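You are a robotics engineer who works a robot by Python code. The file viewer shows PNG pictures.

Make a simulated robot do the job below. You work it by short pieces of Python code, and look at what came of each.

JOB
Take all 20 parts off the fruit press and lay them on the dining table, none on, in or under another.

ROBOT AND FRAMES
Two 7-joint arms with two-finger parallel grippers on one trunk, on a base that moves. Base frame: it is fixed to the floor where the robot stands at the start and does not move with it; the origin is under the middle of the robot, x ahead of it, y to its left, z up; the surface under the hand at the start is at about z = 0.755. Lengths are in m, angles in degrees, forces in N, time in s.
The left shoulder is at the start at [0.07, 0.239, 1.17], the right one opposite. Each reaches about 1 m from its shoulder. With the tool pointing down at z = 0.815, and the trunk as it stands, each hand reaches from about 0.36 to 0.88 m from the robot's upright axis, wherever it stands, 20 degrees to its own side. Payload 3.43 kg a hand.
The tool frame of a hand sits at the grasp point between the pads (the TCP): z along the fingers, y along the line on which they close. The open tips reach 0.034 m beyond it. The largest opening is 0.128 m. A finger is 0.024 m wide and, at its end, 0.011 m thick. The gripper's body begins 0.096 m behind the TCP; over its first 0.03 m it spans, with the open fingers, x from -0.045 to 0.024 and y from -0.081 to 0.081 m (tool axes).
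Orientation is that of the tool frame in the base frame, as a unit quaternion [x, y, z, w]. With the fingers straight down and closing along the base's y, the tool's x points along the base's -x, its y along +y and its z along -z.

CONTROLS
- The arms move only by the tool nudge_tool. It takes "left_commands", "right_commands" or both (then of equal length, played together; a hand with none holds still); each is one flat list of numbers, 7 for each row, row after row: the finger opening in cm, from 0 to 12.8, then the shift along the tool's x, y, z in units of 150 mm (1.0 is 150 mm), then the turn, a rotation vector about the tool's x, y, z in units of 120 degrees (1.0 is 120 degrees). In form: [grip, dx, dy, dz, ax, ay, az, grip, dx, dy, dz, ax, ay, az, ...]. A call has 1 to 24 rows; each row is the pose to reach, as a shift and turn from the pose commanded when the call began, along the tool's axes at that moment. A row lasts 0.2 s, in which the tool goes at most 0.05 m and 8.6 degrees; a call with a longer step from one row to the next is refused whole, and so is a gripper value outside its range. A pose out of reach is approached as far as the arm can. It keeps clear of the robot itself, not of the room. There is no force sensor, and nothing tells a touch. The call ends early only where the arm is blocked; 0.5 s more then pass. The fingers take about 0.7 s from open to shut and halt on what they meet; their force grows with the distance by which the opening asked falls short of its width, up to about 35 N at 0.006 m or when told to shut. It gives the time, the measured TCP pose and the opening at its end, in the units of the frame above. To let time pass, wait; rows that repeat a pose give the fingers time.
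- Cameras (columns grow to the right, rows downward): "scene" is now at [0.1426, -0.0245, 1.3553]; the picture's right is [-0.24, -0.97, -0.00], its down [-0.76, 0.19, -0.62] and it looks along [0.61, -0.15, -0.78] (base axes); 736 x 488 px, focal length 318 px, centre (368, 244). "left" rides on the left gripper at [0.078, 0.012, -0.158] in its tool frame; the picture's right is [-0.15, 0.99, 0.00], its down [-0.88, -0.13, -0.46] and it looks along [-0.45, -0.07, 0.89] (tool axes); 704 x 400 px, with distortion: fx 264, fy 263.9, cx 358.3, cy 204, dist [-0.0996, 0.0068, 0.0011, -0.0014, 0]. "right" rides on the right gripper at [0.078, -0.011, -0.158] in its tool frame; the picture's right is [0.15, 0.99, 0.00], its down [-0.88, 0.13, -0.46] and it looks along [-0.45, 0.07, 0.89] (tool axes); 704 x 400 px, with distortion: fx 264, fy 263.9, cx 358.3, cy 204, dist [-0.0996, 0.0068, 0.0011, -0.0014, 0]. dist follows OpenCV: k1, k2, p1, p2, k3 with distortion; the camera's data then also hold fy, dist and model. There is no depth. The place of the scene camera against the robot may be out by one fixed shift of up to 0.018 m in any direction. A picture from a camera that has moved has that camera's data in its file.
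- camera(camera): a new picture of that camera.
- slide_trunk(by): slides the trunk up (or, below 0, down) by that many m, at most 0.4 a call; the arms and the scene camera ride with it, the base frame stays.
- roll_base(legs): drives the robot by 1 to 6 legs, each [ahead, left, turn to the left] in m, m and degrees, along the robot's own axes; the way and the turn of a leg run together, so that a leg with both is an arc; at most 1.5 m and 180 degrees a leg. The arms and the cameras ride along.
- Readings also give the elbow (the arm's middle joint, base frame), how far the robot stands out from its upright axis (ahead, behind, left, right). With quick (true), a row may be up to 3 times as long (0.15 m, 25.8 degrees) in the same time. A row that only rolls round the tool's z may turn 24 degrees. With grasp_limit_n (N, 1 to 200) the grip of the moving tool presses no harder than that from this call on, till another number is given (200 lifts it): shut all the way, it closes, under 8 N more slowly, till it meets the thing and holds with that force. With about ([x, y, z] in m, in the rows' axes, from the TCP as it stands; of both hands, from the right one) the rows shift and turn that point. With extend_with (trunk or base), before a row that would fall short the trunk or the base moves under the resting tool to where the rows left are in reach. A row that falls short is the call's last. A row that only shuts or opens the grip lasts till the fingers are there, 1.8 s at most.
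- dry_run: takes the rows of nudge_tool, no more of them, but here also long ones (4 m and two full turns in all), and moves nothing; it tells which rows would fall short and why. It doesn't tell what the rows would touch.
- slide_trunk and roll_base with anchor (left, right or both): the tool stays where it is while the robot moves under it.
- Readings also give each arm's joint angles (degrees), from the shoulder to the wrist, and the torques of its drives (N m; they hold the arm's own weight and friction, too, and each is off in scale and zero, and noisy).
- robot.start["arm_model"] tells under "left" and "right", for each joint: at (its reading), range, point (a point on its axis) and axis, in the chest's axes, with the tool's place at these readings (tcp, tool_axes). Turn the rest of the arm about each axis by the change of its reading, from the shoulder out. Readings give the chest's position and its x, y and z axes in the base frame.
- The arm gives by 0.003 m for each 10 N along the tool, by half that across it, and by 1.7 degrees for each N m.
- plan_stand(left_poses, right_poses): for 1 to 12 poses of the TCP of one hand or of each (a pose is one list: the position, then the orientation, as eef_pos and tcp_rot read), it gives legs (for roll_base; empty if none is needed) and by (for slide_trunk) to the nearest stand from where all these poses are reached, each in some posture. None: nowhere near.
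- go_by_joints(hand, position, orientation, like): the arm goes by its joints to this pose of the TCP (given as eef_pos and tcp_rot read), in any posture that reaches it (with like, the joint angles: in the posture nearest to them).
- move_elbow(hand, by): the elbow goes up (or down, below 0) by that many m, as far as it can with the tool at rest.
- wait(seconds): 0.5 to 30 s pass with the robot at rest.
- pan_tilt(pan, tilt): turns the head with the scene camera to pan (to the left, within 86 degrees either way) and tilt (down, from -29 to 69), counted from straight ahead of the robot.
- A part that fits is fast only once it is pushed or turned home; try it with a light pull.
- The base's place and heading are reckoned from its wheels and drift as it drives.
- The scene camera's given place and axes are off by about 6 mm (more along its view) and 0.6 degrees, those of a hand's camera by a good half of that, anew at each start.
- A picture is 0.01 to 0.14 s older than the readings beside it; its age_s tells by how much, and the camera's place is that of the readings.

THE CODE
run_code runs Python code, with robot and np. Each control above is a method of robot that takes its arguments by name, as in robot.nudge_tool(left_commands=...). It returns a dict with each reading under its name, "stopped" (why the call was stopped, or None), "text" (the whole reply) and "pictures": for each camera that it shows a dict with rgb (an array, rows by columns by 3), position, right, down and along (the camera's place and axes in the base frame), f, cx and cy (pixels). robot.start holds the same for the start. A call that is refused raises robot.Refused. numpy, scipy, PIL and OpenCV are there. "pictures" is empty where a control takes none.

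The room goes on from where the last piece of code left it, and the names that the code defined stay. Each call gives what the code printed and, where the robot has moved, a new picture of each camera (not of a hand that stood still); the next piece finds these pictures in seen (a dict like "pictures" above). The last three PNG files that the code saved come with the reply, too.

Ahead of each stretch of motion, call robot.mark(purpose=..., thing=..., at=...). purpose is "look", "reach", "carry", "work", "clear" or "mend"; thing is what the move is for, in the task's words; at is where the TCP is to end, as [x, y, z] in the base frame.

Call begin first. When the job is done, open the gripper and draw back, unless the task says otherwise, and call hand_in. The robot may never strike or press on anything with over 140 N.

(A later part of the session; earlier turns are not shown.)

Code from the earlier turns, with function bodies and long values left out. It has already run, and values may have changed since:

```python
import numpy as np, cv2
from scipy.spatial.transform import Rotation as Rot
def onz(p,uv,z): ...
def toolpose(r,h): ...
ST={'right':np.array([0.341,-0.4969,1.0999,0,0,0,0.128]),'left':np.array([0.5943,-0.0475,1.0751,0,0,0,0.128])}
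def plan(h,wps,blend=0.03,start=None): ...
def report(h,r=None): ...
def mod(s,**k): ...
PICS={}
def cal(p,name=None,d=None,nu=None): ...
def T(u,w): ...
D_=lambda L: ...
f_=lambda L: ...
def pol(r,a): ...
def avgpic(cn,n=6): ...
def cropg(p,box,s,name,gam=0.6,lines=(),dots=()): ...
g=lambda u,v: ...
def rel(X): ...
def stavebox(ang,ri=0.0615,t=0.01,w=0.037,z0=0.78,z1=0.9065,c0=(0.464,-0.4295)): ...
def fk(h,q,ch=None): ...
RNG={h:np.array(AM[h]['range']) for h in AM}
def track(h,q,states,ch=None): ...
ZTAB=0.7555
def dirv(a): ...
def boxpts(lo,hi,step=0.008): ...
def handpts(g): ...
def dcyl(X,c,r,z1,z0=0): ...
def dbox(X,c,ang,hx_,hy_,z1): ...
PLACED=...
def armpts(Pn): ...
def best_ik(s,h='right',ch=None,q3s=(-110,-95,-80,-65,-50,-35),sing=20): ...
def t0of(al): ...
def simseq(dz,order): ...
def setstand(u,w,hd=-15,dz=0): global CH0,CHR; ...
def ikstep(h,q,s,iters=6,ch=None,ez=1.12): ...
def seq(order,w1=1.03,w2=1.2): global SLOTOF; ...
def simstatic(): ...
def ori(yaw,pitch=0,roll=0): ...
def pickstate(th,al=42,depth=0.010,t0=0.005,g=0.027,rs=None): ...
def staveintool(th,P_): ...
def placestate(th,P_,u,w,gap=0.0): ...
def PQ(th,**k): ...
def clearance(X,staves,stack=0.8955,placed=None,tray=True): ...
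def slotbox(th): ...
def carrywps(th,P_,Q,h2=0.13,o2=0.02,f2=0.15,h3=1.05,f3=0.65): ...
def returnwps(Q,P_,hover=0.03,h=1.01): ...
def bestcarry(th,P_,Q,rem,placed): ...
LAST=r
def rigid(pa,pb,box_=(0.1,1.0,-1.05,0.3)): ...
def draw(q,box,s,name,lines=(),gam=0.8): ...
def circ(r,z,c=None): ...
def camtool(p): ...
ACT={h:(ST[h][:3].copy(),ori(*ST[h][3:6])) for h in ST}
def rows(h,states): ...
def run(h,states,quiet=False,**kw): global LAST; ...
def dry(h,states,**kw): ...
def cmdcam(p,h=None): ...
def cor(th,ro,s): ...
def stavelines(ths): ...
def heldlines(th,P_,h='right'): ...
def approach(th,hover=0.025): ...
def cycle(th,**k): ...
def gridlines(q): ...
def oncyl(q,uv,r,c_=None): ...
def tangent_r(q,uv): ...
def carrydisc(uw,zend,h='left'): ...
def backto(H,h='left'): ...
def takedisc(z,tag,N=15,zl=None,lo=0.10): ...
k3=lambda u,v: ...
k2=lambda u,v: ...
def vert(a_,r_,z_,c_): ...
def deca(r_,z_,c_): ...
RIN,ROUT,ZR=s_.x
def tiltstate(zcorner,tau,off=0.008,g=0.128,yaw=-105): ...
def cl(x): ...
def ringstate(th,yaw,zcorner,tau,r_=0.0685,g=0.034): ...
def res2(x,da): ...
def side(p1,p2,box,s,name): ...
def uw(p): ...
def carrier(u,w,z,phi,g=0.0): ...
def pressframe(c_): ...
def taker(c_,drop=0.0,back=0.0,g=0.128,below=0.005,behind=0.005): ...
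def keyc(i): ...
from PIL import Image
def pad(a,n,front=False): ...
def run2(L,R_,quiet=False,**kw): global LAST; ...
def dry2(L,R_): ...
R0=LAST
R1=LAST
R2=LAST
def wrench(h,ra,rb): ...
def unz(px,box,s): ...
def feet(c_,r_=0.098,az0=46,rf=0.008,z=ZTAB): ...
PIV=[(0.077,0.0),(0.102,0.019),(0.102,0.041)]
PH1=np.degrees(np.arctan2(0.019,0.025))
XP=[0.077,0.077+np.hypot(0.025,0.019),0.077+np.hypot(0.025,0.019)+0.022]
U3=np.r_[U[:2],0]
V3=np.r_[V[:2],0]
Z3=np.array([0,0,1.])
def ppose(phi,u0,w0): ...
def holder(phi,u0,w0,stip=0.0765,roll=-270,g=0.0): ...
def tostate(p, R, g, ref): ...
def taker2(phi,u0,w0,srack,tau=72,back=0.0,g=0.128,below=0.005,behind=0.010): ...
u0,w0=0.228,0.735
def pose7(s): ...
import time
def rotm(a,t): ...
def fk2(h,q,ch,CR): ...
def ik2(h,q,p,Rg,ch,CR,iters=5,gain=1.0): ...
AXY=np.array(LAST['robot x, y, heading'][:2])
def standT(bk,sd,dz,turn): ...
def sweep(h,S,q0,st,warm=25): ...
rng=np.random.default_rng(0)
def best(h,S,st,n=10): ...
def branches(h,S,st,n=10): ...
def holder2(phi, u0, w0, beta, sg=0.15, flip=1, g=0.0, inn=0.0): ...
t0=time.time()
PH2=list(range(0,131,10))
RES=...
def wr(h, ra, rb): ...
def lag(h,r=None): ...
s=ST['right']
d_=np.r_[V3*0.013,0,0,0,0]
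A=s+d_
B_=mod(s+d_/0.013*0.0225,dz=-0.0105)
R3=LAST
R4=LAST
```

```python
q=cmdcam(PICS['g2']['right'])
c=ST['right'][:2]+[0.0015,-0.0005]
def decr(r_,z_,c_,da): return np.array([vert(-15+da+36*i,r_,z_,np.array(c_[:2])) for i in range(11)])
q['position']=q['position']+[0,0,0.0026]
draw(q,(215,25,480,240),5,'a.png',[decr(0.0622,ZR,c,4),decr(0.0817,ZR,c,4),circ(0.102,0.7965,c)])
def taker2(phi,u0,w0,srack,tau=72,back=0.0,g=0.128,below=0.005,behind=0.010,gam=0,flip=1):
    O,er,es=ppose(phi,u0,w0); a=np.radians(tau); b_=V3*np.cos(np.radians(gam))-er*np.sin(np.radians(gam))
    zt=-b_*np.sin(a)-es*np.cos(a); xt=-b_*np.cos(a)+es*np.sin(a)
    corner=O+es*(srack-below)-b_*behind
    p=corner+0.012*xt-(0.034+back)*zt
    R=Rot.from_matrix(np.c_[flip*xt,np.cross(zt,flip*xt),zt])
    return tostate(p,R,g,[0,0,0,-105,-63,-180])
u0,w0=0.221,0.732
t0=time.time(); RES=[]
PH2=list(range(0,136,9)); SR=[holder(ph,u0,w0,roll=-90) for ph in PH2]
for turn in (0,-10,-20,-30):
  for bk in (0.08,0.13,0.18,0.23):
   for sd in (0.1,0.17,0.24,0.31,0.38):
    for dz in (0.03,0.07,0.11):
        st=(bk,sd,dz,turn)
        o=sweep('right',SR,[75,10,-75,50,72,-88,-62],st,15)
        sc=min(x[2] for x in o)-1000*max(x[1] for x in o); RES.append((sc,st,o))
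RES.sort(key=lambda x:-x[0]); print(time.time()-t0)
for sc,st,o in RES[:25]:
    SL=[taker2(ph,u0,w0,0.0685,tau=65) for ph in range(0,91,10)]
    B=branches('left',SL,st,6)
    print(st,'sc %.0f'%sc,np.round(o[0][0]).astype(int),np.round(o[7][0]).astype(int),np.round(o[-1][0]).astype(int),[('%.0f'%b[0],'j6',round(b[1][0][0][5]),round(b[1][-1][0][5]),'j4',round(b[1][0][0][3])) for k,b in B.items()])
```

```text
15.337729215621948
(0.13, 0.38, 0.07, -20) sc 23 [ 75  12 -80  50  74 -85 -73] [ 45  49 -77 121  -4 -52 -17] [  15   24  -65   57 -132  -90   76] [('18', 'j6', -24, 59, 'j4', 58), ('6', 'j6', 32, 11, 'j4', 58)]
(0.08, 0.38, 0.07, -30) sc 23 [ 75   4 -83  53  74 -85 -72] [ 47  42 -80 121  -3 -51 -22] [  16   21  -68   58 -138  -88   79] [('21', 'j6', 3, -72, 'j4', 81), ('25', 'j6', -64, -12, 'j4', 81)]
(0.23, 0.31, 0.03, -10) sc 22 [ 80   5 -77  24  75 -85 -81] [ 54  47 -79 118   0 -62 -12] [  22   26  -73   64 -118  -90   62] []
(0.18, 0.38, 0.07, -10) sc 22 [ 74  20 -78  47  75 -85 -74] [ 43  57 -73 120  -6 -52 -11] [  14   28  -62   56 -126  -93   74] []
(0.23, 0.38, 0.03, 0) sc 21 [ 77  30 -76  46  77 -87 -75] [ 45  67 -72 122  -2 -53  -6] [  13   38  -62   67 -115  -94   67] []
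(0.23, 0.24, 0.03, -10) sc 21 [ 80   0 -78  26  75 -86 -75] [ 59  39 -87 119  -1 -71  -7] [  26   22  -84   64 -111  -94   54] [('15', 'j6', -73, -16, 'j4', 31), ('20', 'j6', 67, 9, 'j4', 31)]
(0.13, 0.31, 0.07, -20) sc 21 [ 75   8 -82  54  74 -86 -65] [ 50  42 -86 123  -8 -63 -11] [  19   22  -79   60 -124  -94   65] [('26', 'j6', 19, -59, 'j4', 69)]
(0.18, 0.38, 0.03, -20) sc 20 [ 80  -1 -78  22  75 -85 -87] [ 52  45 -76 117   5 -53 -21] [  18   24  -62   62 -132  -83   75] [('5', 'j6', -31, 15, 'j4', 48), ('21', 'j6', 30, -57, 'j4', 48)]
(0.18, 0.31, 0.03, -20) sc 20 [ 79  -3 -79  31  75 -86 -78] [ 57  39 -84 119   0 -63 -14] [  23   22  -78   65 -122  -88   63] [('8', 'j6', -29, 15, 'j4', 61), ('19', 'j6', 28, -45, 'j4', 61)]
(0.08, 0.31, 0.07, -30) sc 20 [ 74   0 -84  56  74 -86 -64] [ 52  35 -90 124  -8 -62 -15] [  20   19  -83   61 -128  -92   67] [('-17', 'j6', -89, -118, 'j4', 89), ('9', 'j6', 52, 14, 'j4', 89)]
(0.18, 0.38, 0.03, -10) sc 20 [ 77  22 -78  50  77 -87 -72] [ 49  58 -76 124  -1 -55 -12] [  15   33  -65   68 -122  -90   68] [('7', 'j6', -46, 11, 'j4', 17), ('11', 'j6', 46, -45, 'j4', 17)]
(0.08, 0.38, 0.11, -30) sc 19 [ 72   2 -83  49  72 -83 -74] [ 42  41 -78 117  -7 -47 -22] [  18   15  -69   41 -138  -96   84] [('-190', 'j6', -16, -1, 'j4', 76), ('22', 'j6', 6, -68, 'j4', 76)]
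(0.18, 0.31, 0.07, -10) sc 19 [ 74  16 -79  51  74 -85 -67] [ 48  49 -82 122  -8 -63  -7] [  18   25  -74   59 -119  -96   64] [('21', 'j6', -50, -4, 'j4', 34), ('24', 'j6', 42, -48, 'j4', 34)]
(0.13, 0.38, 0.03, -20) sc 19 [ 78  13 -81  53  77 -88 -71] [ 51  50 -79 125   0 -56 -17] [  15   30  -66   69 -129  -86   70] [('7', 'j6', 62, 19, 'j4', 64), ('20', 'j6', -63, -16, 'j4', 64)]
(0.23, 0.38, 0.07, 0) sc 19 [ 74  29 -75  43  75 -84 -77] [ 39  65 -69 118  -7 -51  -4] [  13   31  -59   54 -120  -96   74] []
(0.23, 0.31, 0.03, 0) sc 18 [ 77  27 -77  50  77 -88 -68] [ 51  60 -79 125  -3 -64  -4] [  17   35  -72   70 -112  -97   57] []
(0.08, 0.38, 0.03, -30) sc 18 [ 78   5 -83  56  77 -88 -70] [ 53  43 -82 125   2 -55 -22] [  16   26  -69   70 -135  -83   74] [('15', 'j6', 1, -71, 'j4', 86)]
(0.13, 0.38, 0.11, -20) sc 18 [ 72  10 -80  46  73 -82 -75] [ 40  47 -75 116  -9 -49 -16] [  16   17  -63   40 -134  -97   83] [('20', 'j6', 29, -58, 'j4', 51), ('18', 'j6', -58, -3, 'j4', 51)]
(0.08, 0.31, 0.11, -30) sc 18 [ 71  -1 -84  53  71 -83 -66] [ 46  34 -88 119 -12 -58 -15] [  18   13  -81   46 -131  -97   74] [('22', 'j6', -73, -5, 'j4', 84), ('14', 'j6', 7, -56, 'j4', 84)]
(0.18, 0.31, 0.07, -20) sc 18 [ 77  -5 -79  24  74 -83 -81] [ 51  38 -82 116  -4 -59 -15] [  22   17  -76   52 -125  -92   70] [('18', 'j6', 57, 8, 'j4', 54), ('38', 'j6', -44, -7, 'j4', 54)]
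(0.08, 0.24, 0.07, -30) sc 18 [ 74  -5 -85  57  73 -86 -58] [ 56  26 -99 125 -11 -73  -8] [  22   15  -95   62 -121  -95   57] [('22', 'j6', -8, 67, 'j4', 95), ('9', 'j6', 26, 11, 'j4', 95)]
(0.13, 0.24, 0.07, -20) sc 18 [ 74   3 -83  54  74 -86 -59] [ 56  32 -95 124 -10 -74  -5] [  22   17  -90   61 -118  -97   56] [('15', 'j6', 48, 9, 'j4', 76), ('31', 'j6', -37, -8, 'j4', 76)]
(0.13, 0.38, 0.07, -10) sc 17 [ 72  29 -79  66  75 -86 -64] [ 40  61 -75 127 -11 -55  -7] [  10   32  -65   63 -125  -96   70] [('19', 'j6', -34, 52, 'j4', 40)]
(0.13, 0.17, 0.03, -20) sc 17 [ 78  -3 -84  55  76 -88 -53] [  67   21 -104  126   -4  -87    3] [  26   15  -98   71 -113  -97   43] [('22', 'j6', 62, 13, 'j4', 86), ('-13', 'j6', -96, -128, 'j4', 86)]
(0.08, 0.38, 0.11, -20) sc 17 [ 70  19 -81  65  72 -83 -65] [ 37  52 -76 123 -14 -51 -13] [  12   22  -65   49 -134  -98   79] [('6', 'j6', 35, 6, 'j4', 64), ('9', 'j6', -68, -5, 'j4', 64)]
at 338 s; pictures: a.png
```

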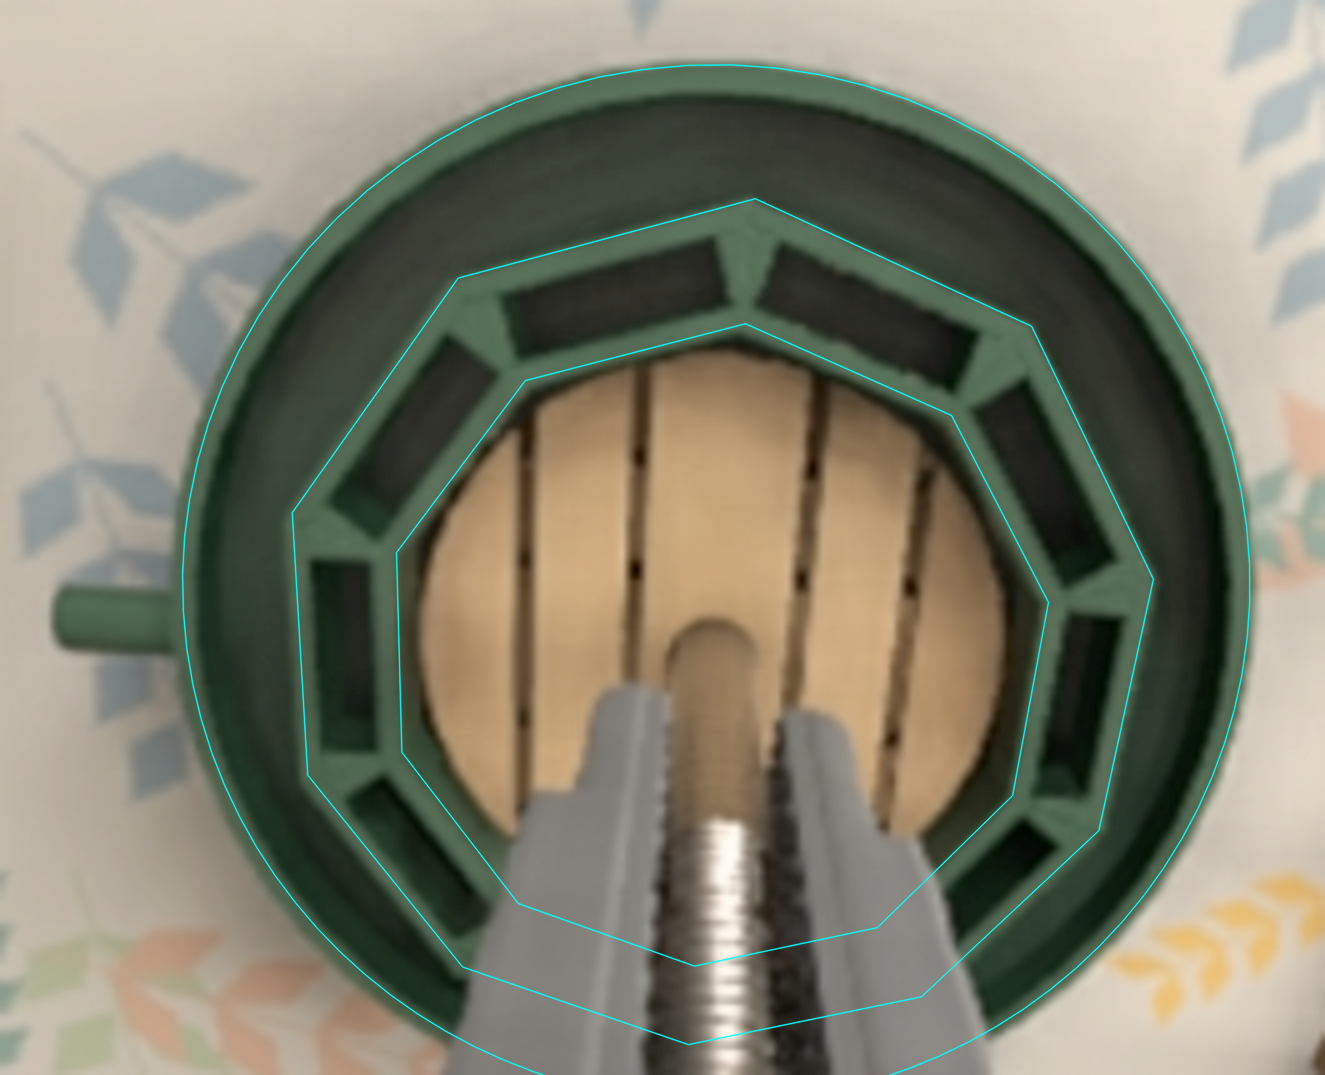

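```python
pa=cal(PICS['above']['right'],'right')
Image.fromarray(pa['rgb']).resize((1408,800),Image.LANCZOS).save('a.png')
for z in (0.0,0.45,0.6,0.75,0.9): print('counter corner z',z,np.round(onz(pa,[[130,222]],z)[0],2),np.round(onz(pa,[[2,192]],z)[0],2),np.round(onz(pa,[[2,330]],z)[0],2))
pl_=cal(seen['left'],'left') if 'left' in seen else None
st=(0.13,0.31,0.07,-20); print(standT(*st)[0])
for tau in (58,65,72):
  for gam in (-25,0,25,45):
    SL=[taker2(ph,u0,w0,0.0685,tau=tau,gam=gam) for ph in range(0,91,10)]
    q=np.array(LAST['left_joint angles']); o=sweep('left',SL[::-1],q,st,15)[::-1]
    print(tau,gam,'margin',round(min(x[2] for x in o)),'err',round(max(x[1] for x in o)*1000,1),np.round(o[0][0]).astype(int),np.round(o[5][0]).astype(int),np.round(o[-1][0]).astype(int),'elz',np.round([x[3][3][2] for x in o[::3]],2))
```

```text
counter corner z 0.0 [-0.05  0.9   0.  ] [0.27 1.84 0.  ] [-1.11  3.45  0.  ]
counter corner z 0.45 [0.17 0.38 0.45] [0.37 0.96 0.45] [-0.49  1.96  0.45]
counter corner z 0.6 [0.25 0.21 0.6 ] [0.4  0.67 0.6 ] [-0.28  1.46  0.6 ]
counter corner z 0.75 [0.32 0.04 0.75] [0.43 0.38 0.75] [-0.07  0.96  0.75]
counter corner z 0.9 [ 0.39 -0.14  0.9 ] [0.47 0.09 0.9 ] [0.14 0.47 0.9 ]
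[-0.1151  0.0382  1.247 ]
58 -25 margin 5 err 0.0 [  26   -3  -18   86 -149   59  -27] [   1  -18  -12  100 -145   28  -95] [   9    7  -48   85 -147  -28 -100] elz [0.88 0.85 0.83 0.83]
58 0 margin 10 err 0.0 [  37    3  -21   70 -119   67  -55] [  12   -7  -18  104 -151   54  -85] [   0    1  -32  102 -154   14 -115] elz [0.92 0.86 0.83 0.82]
58 25 margin -26 err 0.0 [ 55   3 -32  36 -95  79 -87] [  31    8  -36  100 -141   68  -76] [  23   15  -60  112 -190   51  -65] elz [1.02 0.93 0.87 0.86]
58 45 margin -7 err 128.2 [  65    7  -88   15  -42   72 -105] [  91   17 -118   91  -99   26  -52] [  80    9 -120  113 -171   71  -12] elz [1.06 1.15 1.21 1.16]
65 -25 margin 11 err 0.0 [  23   -4  -15   86 -144   53  -36] [   4   -7  -19   96 -128   21 -100] [  15   12  -56   82 -145  -32  -95] elz [0.86 0.84 0.82 0.84]
65 0 margin 14 err 0.0 [  36    5  -23   69 -109   61  -61] [  15    2  -23  100 -137   46  -86] [   7   10  -40  102 -150   11 -108] elz [0.92 0.86 0.83 0.83]
65 25 margin -6 err 0.0 [ 56   2 -31  28 -88  79 -96] [  31   10  -34   96 -129   65  -83] [  15   10  -44  112 -170   48  -92] elz [1.03 0.93 0.88 0.84]
65 45 margin -7 err 197.8 [  64   -6  -78   10  -43   91 -122] [  80   21 -102   87  -88   35  -74] [  69   17 -104  113 -167   64  -32] elz [1.06 1.11 1.16 1.09]
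72 -25 margin 18 err 0.0 [  21   -3  -14   85 -135   44  -44] [  15   11  -41   91 -110   -1  -96] [  22   16  -65   79 -145  -38  -90] elz [0.86 0.83 0.86 0.86]
72 0 margin 19 err 0.0 [ 38  12 -36  66 -87  48 -69] [  23   16  -39   96 -121   30  -83] [  16   18  -50  100 -145    6 -101] elz [0.93 0.89 0.86 0.85]
72 25 margin 2 err 3.6 [  62   -2  -43    7  -66   82 -111] [  41   20  -51   92 -110   49  -84] [  26   19  -55  111 -162   43  -82] elz [1.07 0.97 0.93 0.88]
72 45 margin -7 err 111.9 [  72  -11  -75   -5  -41   97 -128] [ 72  22 -90  82 -79  42 -90] [  64   21  -95  112 -158   57  -46] elz [1.13 1.09 1.13 1.06]
at 338 s; pictures: a.png
```

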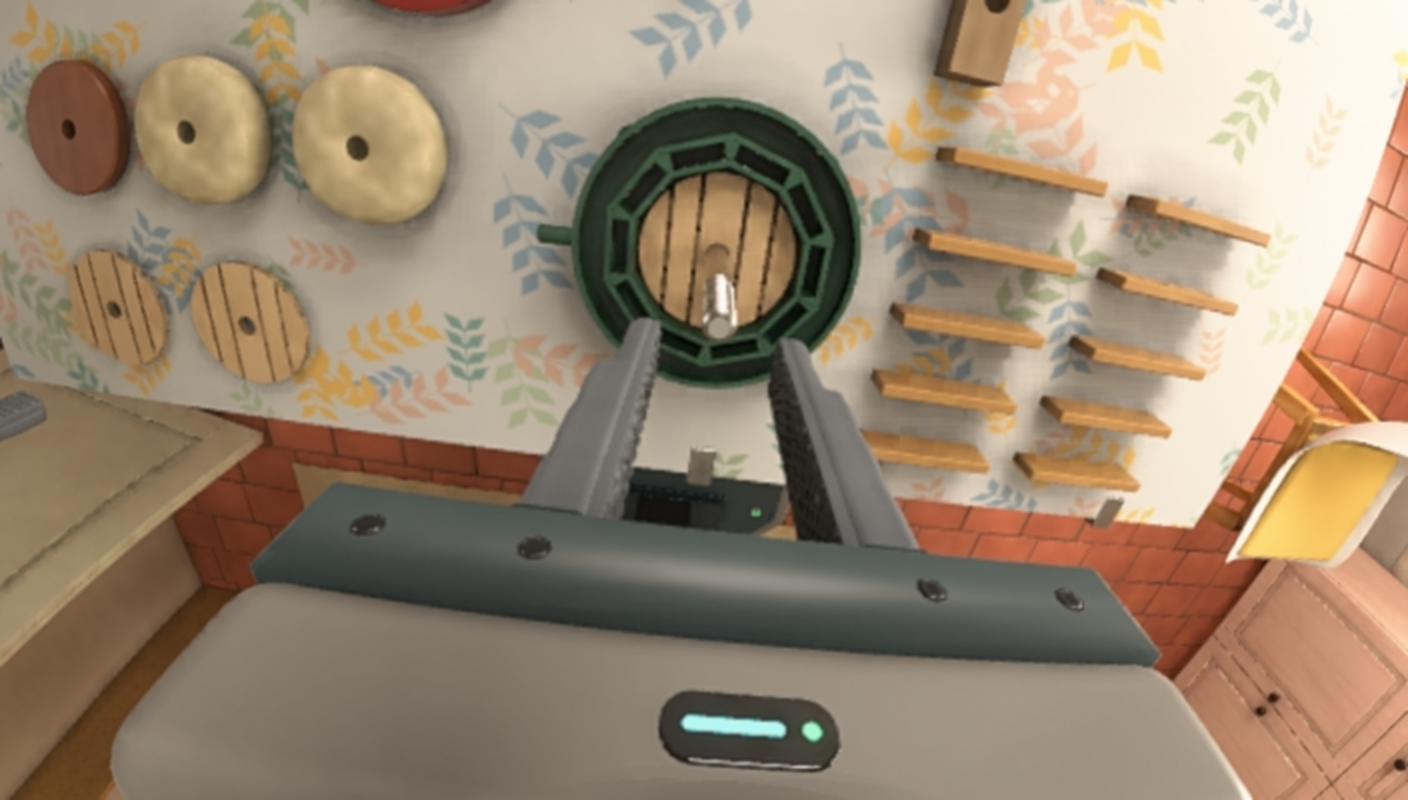

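```python
s=ST['right']; s1=mod(s,dx=0.0015,g=0.045); UPS=mod(s1,z=1.02)
robot.mark(purpose='clear',thing='spindle of the fruit press',at=UPS[:3].tolist())
run('right',[mod(s,g=0.045),s1],quiet=True); print(LAST['right_width']); assert LAST['right_width']>0.035
run('right',plan('right',[(UPS,0.04)]))
PICS['g3']={'right':avgpic('right'),'scene':avgpic('scene')}
q=cmdcam(PICS['g3']['right']); c=ST['right'][:2]
draw(q,(260,30,460,210),6,'a.png',[decr(0.0622,ZR,c,4.5),decr(0.0817,ZR,c,4.5),circ(0.008,0.7915,c),circ(0.005,0.951,c)])
PRE=dict(LAST); STPRE={h:ST[h].copy() for h in ST}
```

```text
0.0449
right t 340.7 cmd [   0.4605   -0.426     1.02   -285.        0.      -90.        0.045 ] err mm [-0.  -1.3  0. ] deg [ 0.1  -0.13  0.18] w 0.0449 
   q [94.1, 15.2, -82.8, 100.1, -85.0, 97.3, 85.2] tq [26.51, -1.19, 10.85, -0.1, 0.15, 0.31, -0.14] stop None
at 341 s; pictures: scene, right, a.png
```

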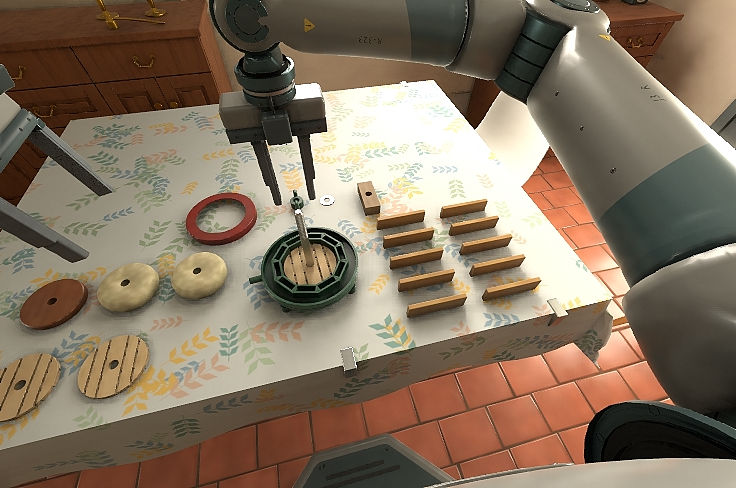

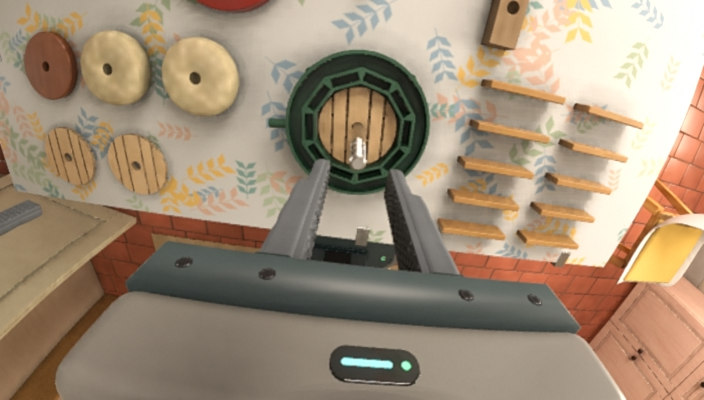

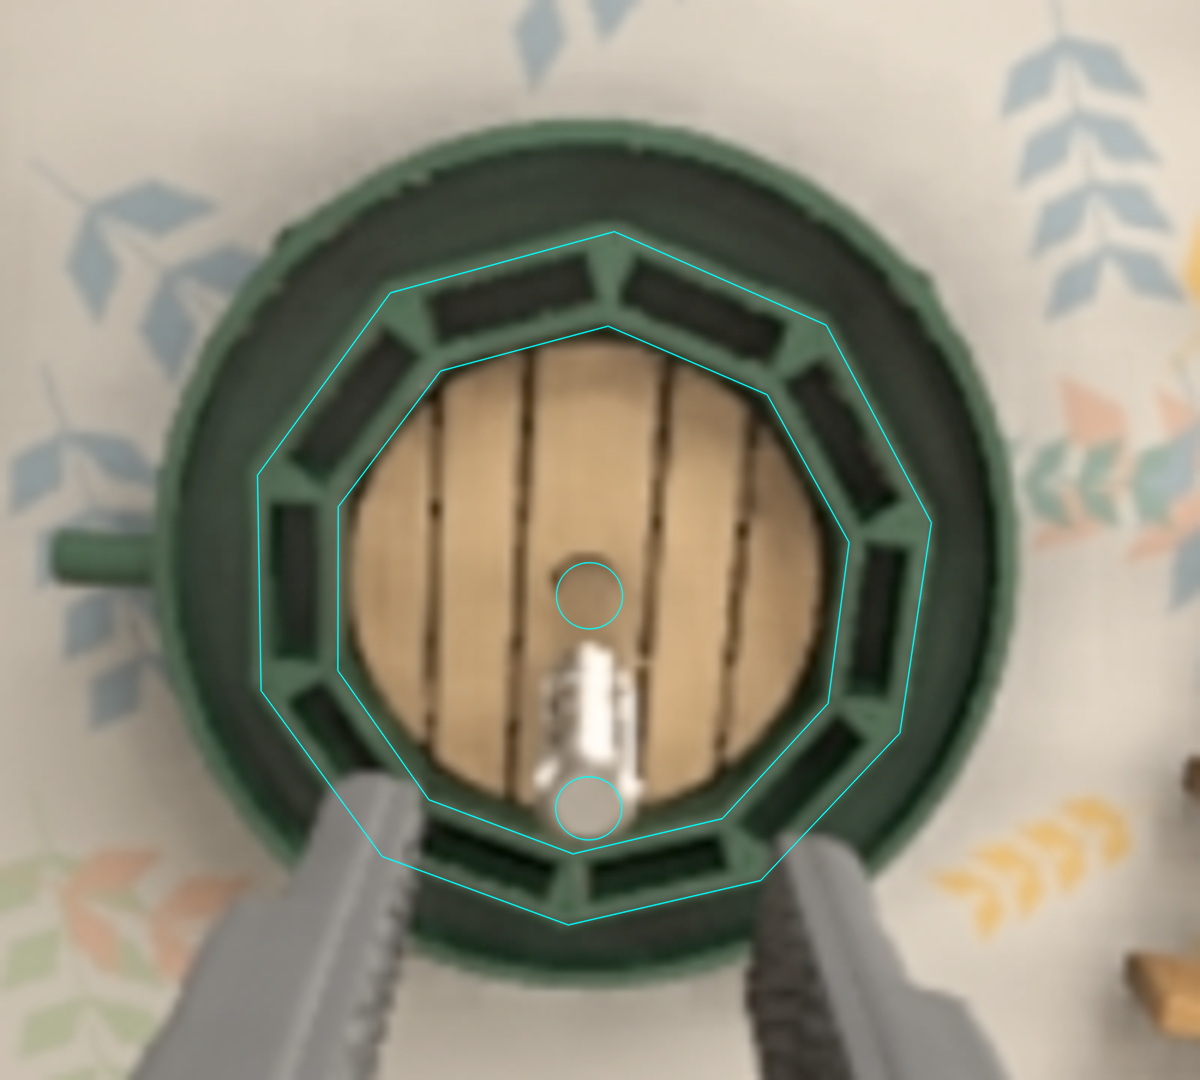

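```python
PRESS_UW=uw([0.461,-0.4255]); print(PRESS_UW)
a_=np.r_[AXY,0]; Rz=rotm(Z3,np.radians(-20)); tgt=a_+Rz@(ST['right'][:3]-a_)-U3*0.13+V3*0.27+Z3*0.07
robot.mark(purpose='reach',thing='spindle of the fruit press, to tip out the bottom rack',at=tgt.tolist())
r=robot.slide_trunk(by=0.07); print(r['stopped'],r['chest position'])
r=robot.roll_base(legs=[[-0.175,0.245,-20]]); LAST=r; print(r['text'])
```

```text
[0.2216 0.7299]
None [-0.071, -0.2915, 1.2416]
time_s: 344.8
left_eef_pos: [0.5039, -0.0564, 1.1033]
left_tcp_rot: [-0.459, 0.883, -0.049, -0.091]
left_width: 0.1277
left_joint angles: [94.0, 60.0, -78.9, 110.9, -76.6, 93.4, -37.2]
left_joint torques: [18.71, 0.68, 9.28, 0.25, -0.05, -0.48, -0.13]
left_elbow: [0.4604, 0.3073, 1.2661]
right_eef_pos: [0.324, -0.3081, 1.0928]
right_tcp_rot: [0.954, -0.299, 0.001, 0.001]
right_width: 0.0449
right_joint angles: [95.9, 17.1, -83.0, 103.4, -83.3, 96.5, 86.6]
right_joint torques: [25.35, -0.11, 10.15, -1.16, -0.09, 0.15, 0.02]
right_elbow: [0.0684, -0.5534, 1.2899]
trunk travel left (down, up): [-0.722, 0.218]
robot x, y, heading: [-0.1356, 0.0036, -35.3]
stands out: [0.653, 0.299, 0.687, 0.383]
chest position: [-0.1156, 0.0037, 1.2416]
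chest axes: [[0.8164, -0.5774, -0.0126], [0.5773, 0.8165, -0.0111], [0.0167, 0.0018, 0.9999]]
head pan, tilt: [-13.8, 51.2]
at 345 s; pictures: scene, right, left
```

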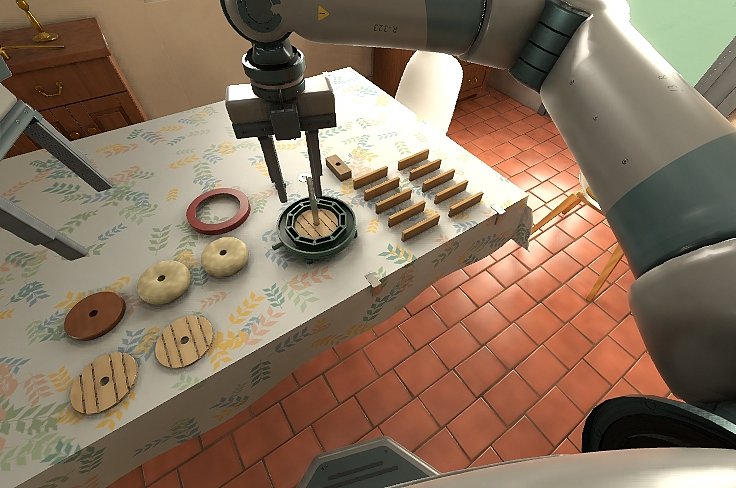

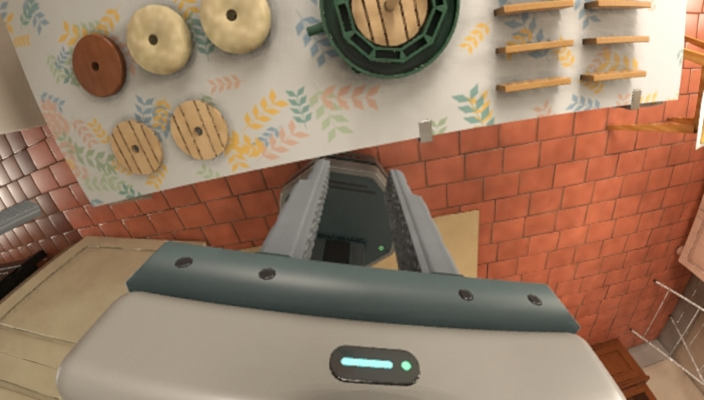

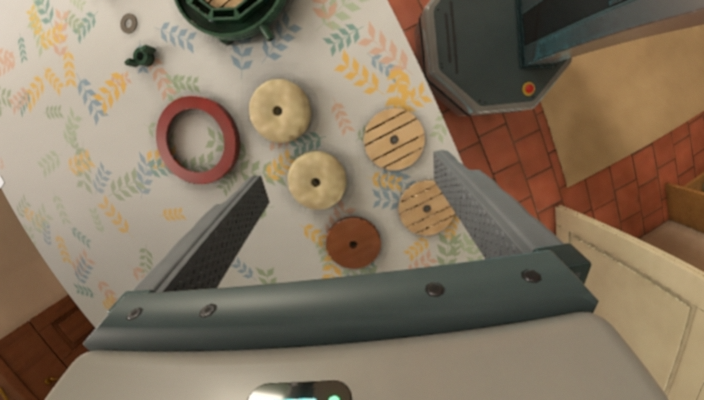

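```python
def resync(h,r=None,ref=None):
    r=r or LAST; t,R=toolpose(r,h); ref=ST[h] if ref is None else ref; R_=Rot.from_matrix(R)
    z=R[:,2]
    if -z[2]>0.999:
        x=R[:,0]; H=np.degrees(np.arctan2(-x[1],-x[0])); roll=ref[5]; yaw=H+roll; yaw+=360*np.round((ref[3]-yaw)/360); s=np.r_[t,yaw,0,roll,ref[6]]
    else: s=tostate(t,R_,ref[6],ref)
    ST[h]=s; ACT[h]=(t.copy(),R_); print(h,s,(R_*ori(*s[3:6]).inv()).as_rotvec(degrees=True))
resync('left'); resync('right')
ch=np.array(LAST['chest position']); CR0=np.array(LAST['chest axes']).T; AXY=np.array(LAST['robot x, y, heading'][:2])
PICS['st2']={k:avgpic(k) for k in('scene','left','right')}
qs=cal(PICS['st2']['scene']); ql=cal(PICS['st2']['left']); qr=cal(PICS['st2']['right'])
c=np.array([0.461,-0.4255])
Ls=[decr(0.0817,ZR,c,5),circ(0.102,0.7965,c),np.array([np.r_[T(0,w_),ZTAB] for w_ in np.linspace(0,1.35,30)])]+[circ(p[2],p[3],p[1]) for p in PLACED if p[0]=='cyl']
draw(qs,(40,130,540,450),3,'a.png',Ls); draw(ql,(100,0,520,290),3,'b.png',Ls); draw(qr,(60,0,700,220),2,'c.png',Ls)
for h in('left','right'): print(h,fk2(h,np.array(LAST[h+'_joint angles']),ch,CR0)[0]-np.array(LAST[h+'_eef_pos']))
```

```text
left [   0.5039   -0.0564    1.1033 -124.233   -11.8584 -179.1655    0.128 ] [ 0. -0. -0.]
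right [   0.324    -0.3081    1.0928 -304.8037    0.      -90.        0.045 ] [-0.1437 -0.0751 -0.0001]
left [-0.0011  0.0045  0.0001]
right [-0.0037  0.0036  0.0013]
at 345 s; pictures: a.png, b.png, c.png
```

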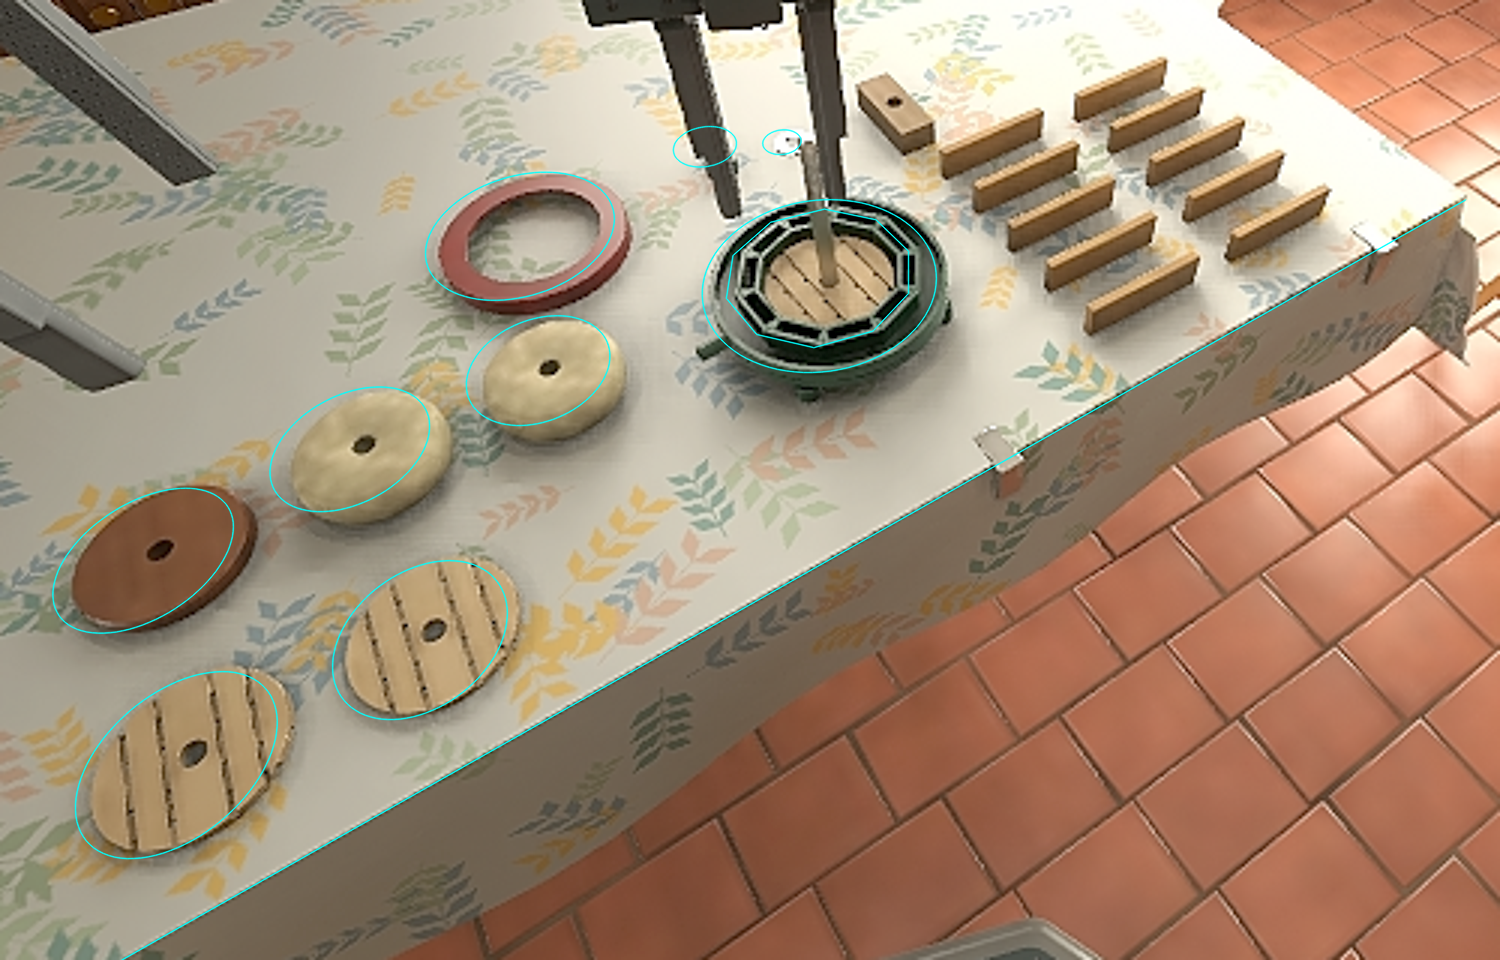

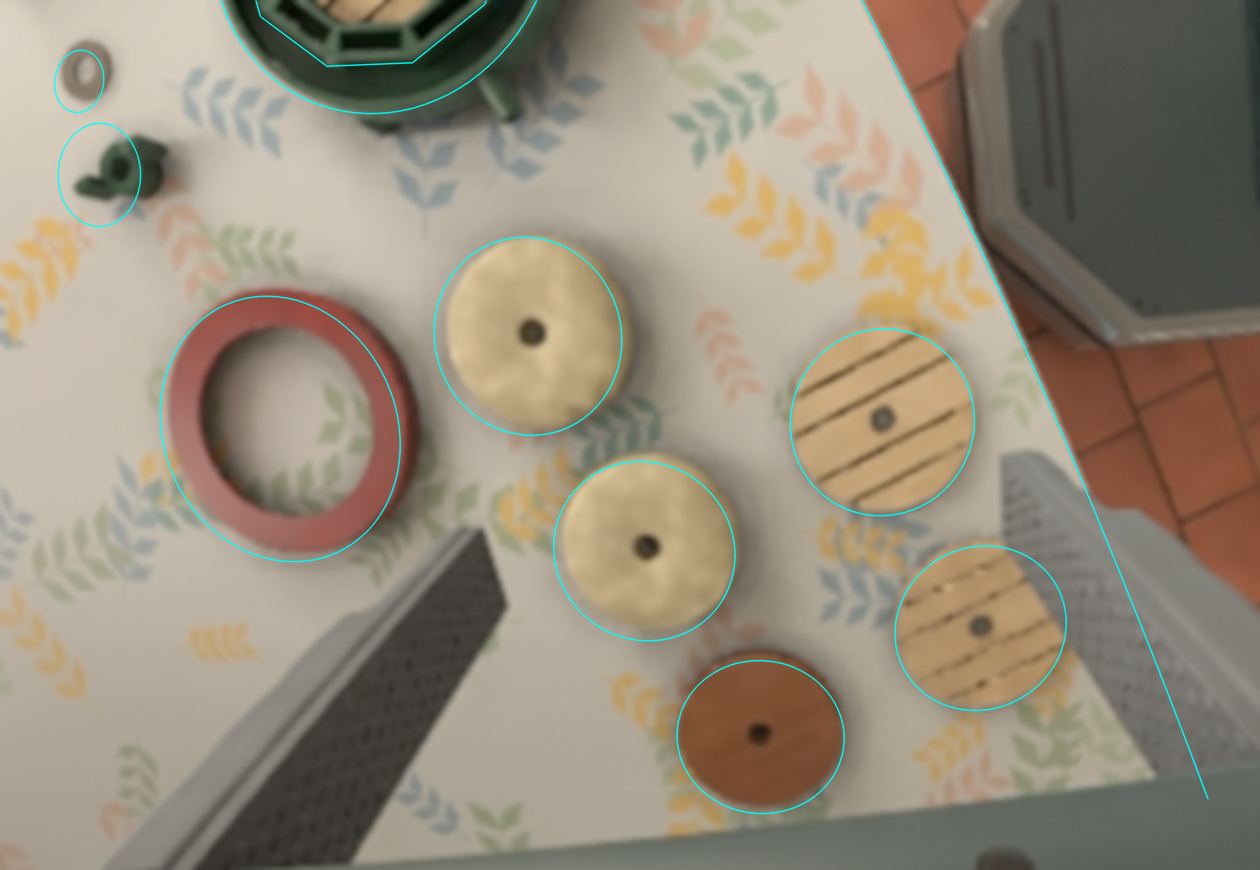

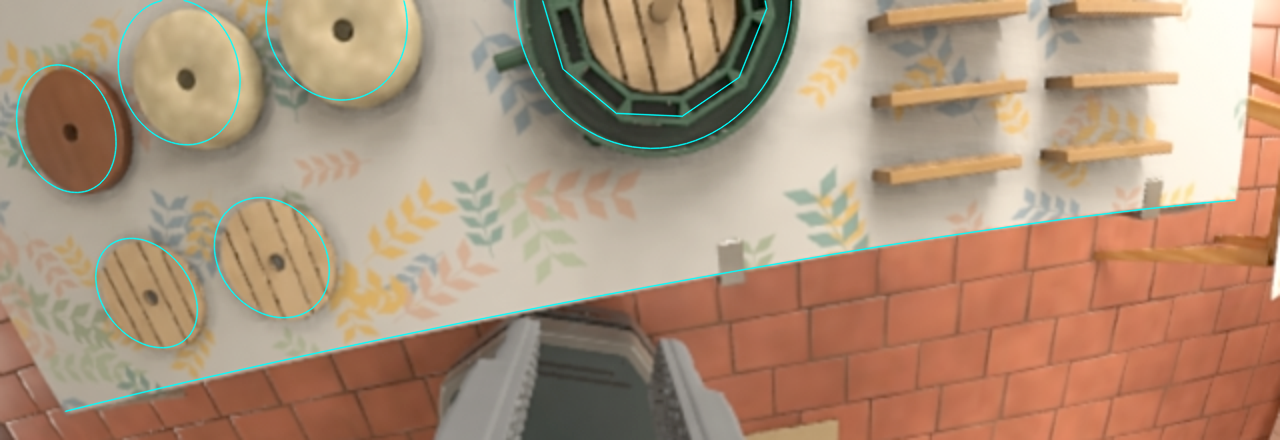

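```python
PC=np.array([0.460,-0.4295]); PAZ=-10.0
def paxes(): return np.r_[dirv(PAZ)[:2],0],np.r_[dirv(PAZ+90)[:2],0]
def ppose(phi,*a_):
    k=0 if phi<PH1 else (1 if phi<90 else 2); a=np.radians(phi); Up,Vp=paxes()
    er=-Up*np.cos(a)-Z3*np.sin(a); es=-Up*np.sin(a)+Z3*np.cos(a)
    O=np.r_[PC,ZTAB]-Up*XP[k]-PIV[k][0]*er-PIV[k][1]*es
    return O,er,es
def holder(phi,stip=0.0765,g=0.0):
    O,er,es=ppose(phi); return np.r_[O+es*(stip+0.034),PAZ-360,-phi,-90,g]
def taker2(phi,srack,tau=70,back=0.0,g=0.128,below=0.003,behind=0.007,gam=0):
    O,er,es=ppose(phi); a=np.radians(tau); b_=paxes()[1]*np.cos(np.radians(gam))-er*np.sin(np.radians(gam))
    zt=-b_*np.sin(a)-es*np.cos(a); xt=-b_*np.cos(a)+es*np.sin(a)
    p=O+es*(srack-below)-b_*behind+0.012*xt-(0.034+back)*zt
    return tostate(p,Rot.from_matrix(np.c_[xt,np.cross(zt,xt),zt]),g,[0,0,0,-105,-63,-180])
st0=(0,0,0,0)
S=[holder(0,stip=x) for x in (0.26,0.23,0.2,0.16,0.12)]+[holder(ph) for ph in range(0,136,9)]
o=sweep('right',S,[75,10,-75,50,72,-88,-62],st0,25)
for s,x in zip(S,o): print(np.round(s[[2,4]],3),np.round(x[0]).astype(int),round(x[1]*1000,1),round(x[2]),np.round(np.r_[uw(x[3][3]),x[3][3][2]],2))
for tau,gam in ((70,0),(70,-12),(62,-12),(76,0)):
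  SL=[taker2(ph,0.0685,tau=tau,gam=gam) for ph in range(90,-1,-15)]
  for q0 in (LAST['left_joint angles'],[55,30,-100,100,-60,-45,-150]):
    o2=sweep('left',SL,q0,st0,8); print(tau,gam,[ (round(x[2]),round(x[0][4]),round(x[0][5]),round(x[3][3][2],2)) for x in o2],round(max(x[1] for x in o2)*1000,1))
```

```text
[1.05 0.  ] [ 94   9 -89  62  93 -92 -62] 0.0 23 [-0.08  0.89  1.27]
[1.019 0.   ] [ 92   9 -92  63  93 -89 -62] 0.0 26 [-0.08  0.89  1.26]
[0.989 0.   ] [ 91   9 -94  63  92 -86 -62] 0.0 29 [-0.08  0.89  1.25]
[0.95 0.  ] [ 88   9 -95  62  91 -83 -62] 0.0 32 [-0.08  0.89  1.22]
[0.91 0.  ] [ 85   8 -97  60  90 -80 -63] 0.0 31 [-0.07  0.89  1.2 ]
[0.866 0.   ] [ 82   7 -98  58  88 -77 -64] 0.0 30 [-0.07  0.88  1.18]
[ 0.877 -9.   ] [ 84  15 -99  75  81 -70 -52] 0.0 38 [-0.1   0.93  1.19]
[  0.884 -18.   ] [  84   21 -101   89   70  -64  -41] 0.0 44 [-0.13  0.97  1.19]
[  0.889 -27.   ] [  83   26 -102  100   57  -60  -30] 0.0 44 [-0.15  1.    1.19]
[  0.89 -36.  ] [  80   31 -102  110   41  -59  -20] 0.0 34 [-0.18  1.02  1.17]
[  0.892 -45.   ] [  75   35 -101  117   24  -60  -13] 0.0 27 [-0.21  1.04  1.14]
[  0.892 -54.   ] [  68   39 -100  122    8  -61   -8] 0.0 22 [-0.24  1.06  1.11]
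[  0.888 -63.   ] [ 60  42 -98 125 -10 -61  -4] 0.0 19 [-0.28  1.06  1.07]
[  0.881 -72.   ] [ 52  44 -96 124 -28 -59   2] 0.0 20 [-0.32  1.06  1.04]
[  0.871 -81.   ] [ 43  45 -94 121 -46 -57   9] 0.0 23 [-0.35  1.05  1.  ]
[  0.857 -90.   ] [ 36  44 -92 116 -65 -57  20] 0.0 28 [-0.38  1.04  0.98]
[  0.845 -99.   ] [ 31  43 -91 109 -82 -60  31] 0.0 35 [-0.4   1.03  0.96]
[   0.831 -108.   ] [ 28  40 -90 100 -96 -67  41] 0.0 44 [-0.4   1.01  0.94]
[   0.815 -117.   ] [  25   36  -90   90 -107  -75   50] 0.0 40 [-0.4   0.98  0.91]
[   0.797 -126.   ] [  24   30  -89   77 -115  -85   58] 0.0 30 [-0.39  0.95  0.89]
[   0.778 -135.   ] [  22   23  -86   62 -122  -95   66] 0.0 20 [-0.37  0.9   0.87]
70 0 [(-23, -187, 11, np.float64(0.83)), (13, -151, 23, np.float64(0.82)), (22, -142, 34, np.float64(0.83)), (30, -134, 41, np.float64(0.84)), (33, -126, 46, np.float64(0.85)), (34, -116, 51, np.float64(0.86)), (34, -107, 55, np.float64(0.88))] 0.0
70 0 [(17, -60, -52, np.float64(0.99)), (26, -50, -46, np.float64(1.02)), (36, -41, -38, np.float64(1.04)), (41, -34, -28, np.float64(1.05)), (47, -28, -16, np.float64(1.06)), (51, -21, -3, np.float64(1.06)), (52, -15, 10, np.float64(1.06))] 0.0
70 -12 [(-16, -180, -8, np.float64(0.82)), (18, -146, 4, np.float64(0.82)), (25, -139, 18, np.float64(0.82)), (26, -137, 31, np.float64(0.82)), (25, -135, 41, np.float64(0.83)), (25, -132, 48, np.float64(0.84)), (26, -126, 53, np.float64(0.85))] 0.0
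70 -12 [(33, -82, -51, np.float64(0.94)), (38, -70, -46, np.float64(0.96)), (41, -58, -42, np.float64(0.97)), (41, -46, -36, np.float64(0.99)), (44, -35, -28, np.float64(1.01)), (49, -24, -19, np.float64(1.03)), (54, -13, -9, np.float64(1.04))] 0.0
62 -12 [(-53, -217, -5, np.float64(0.81)), (11, -153, 12, np.float64(0.81)), (15, -149, 29, np.float64(0.81)), (13, -151, 43, np.float64(0.82)), (14, -150, 53, np.float64(0.83)), (18, -145, 60, np.float64(0.84)), (22, -137, 64, np.float64(0.86))] 8.5
62 -12 [(24, -74, -59, np.float64(0.93)), (27, -60, -55, np.float64(0.95)), (32, -45, -51, np.float64(0.97)), (37, -31, -45, np.float64(1.0)), (40, -16, -37, np.float64(1.02)), (46, -1, -26, np.float64(1.05)), (45, 15, -13, np.float64(1.09))] 0.0
76 0 [(-5, -169, 7, np.float64(0.84)), (17, -147, 15, np.float64(0.85)), (29, -135, 21, np.float64(0.86)), (41, -123, 24, np.float64(0.87)), (46, -109, 26, np.float64(0.89)), (46, -93, 29, np.float64(0.91)), (44, -80, 36, np.float64(0.91))] 0.0
76 0 [(23, -66, -43, np.float64(0.99)), (34, -59, -37, np.float64(1.01)), (40, -54, -29, np.float64(1.03)), (45, -52, -19, np.float64(1.03)), (50, -51, -6, np.float64(1.02)), (55, -47, 7, np.float64(1.0)), (52, -41, 19, np.float64(0.99))] 0.0
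at 345 s; pictures: none, as the robot has not moved
```

```python
AB=holder(0,stip=0.275,g=0.045)
robot.mark(purpose='reach',thing='spindle of the fruit press, to tip out the bottom rack',at=AB[:3].tolist())
try:
    r=robot.go_by_joints(hand='right',position=AB[:3].tolist(),orientation=ori(*AB[3:6]).as_quat().tolist(),like=[95,9,-88,62,93,-93,-62])
    LAST=r; ST['right']=AB.copy(); ACT['right']=(AB[:3].copy(),ori(*AB[3:6])); report('right'); print(r['text'])
except robot.Refused as e: print('refused',e)
```

```text
right t 353.9 cmd [   0.46     -0.4295    1.0645 -370.        0.      -90.        0.045 ] err mm [0.6 1.3 0.6] deg [-0.09 -0.07  0.18] w 0.0449 
   q [94.1, 9.3, -86.2, 64.0, 91.2, -94.7, -60.6] tq [30.68, -0.29, 9.26, 0.54, -0.03, 0.2, 0.0] stop None
time_s: 353.9
left_eef_pos: [0.5073, -0.0551, 1.1016]
left_tcp_rot: [-0.459, 0.883, -0.048, -0.091]
left_width: 0.1277
left_joint angles: [93.9, 60.2, -78.9, 111.0, -76.6, 93.3, -37.3]
left_joint torques: [20.76, 2.47, 10.74, 1.3, 0.04, -0.32, -0.02]
left_elbow: [0.4602, 0.31, 1.265]
right_eef_pos: [0.4606, -0.4282, 1.0651]
right_tcp_rot: [-0.644, 0.765, -0.001, 0.0]
right_width: 0.0449
right_joint angles: [94.1, 9.3, -86.2, 64.0, 91.2, -94.7, -60.6]
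right_joint torques: [30.68, -0.29, 9.26, 0.54, -0.03, 0.2, 0.0]
right_elbow: [0.1114, -0.5133, 1.2737]
trunk travel left (down, up): [-0.722, 0.218]
robot x, y, heading: [-0.1356, 0.0035, -35.3]
stands out: [0.804, 0.298, 0.688, 0.338]
chest position: [-0.1134, 0.0029, 1.2431]
chest axes: [[0.8162, -0.5775, -0.0142], [0.5774, 0.8164, -0.0112], [0.0181, 0.0009, 0.9998]]
head pan, tilt: [-13.8, 51.2]
at 354 s; pictures: scene, right
```

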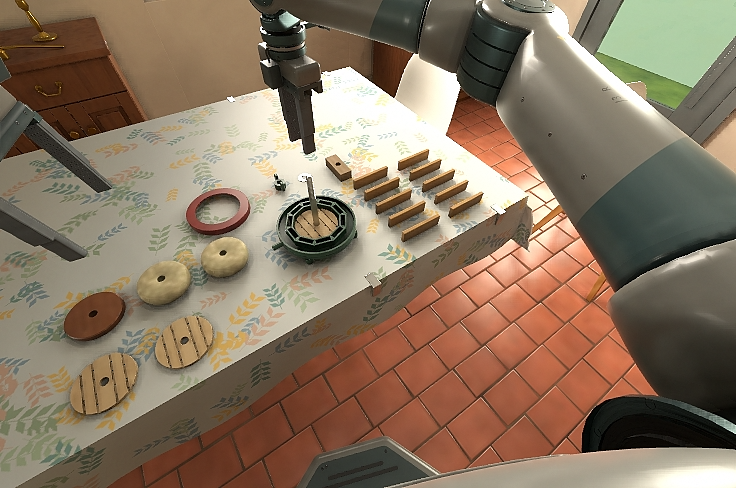

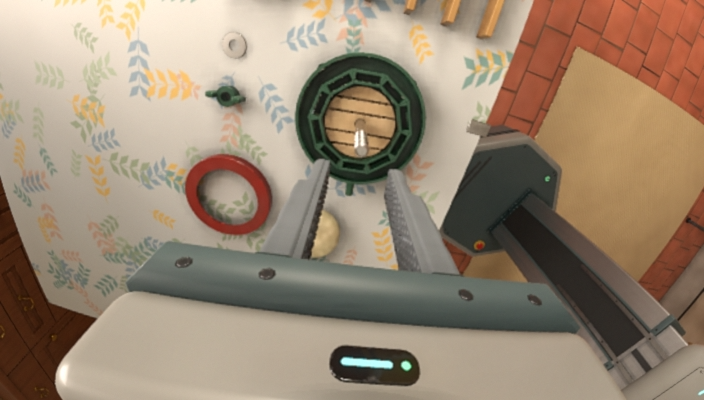

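```python
PICS['ab2']={'right':avgpic('right')}
q=cmdcam(PICS['ab2']['right'])
edge=np.array([np.r_[T(0,w_),ZTAB] for w_ in np.linspace(0.3,1.1,30)])
draw(q,(280,40,520,210),6,'a.png',[decr(0.0622,ZR,PC,5),decr(0.0817,ZR,PC,5),circ(0.008,0.7915,PC),circ(0.005,0.951,PC),circ(0.102,0.7965,PC),edge])
S=[holder(0,stip=0.17),holder(0)]+[holder(ph) for ph in np.linspace(6,135,22)]
r=dry('right',S)
S=[holder(0)]+[holder(ph) for ph in list(np.linspace(10,130,12))+list(np.linspace(118,0,11))]
r=dry('right',S)
```

```text
every row is in reach
every row is in reach
at 354 s; pictures: scene, a.png
```

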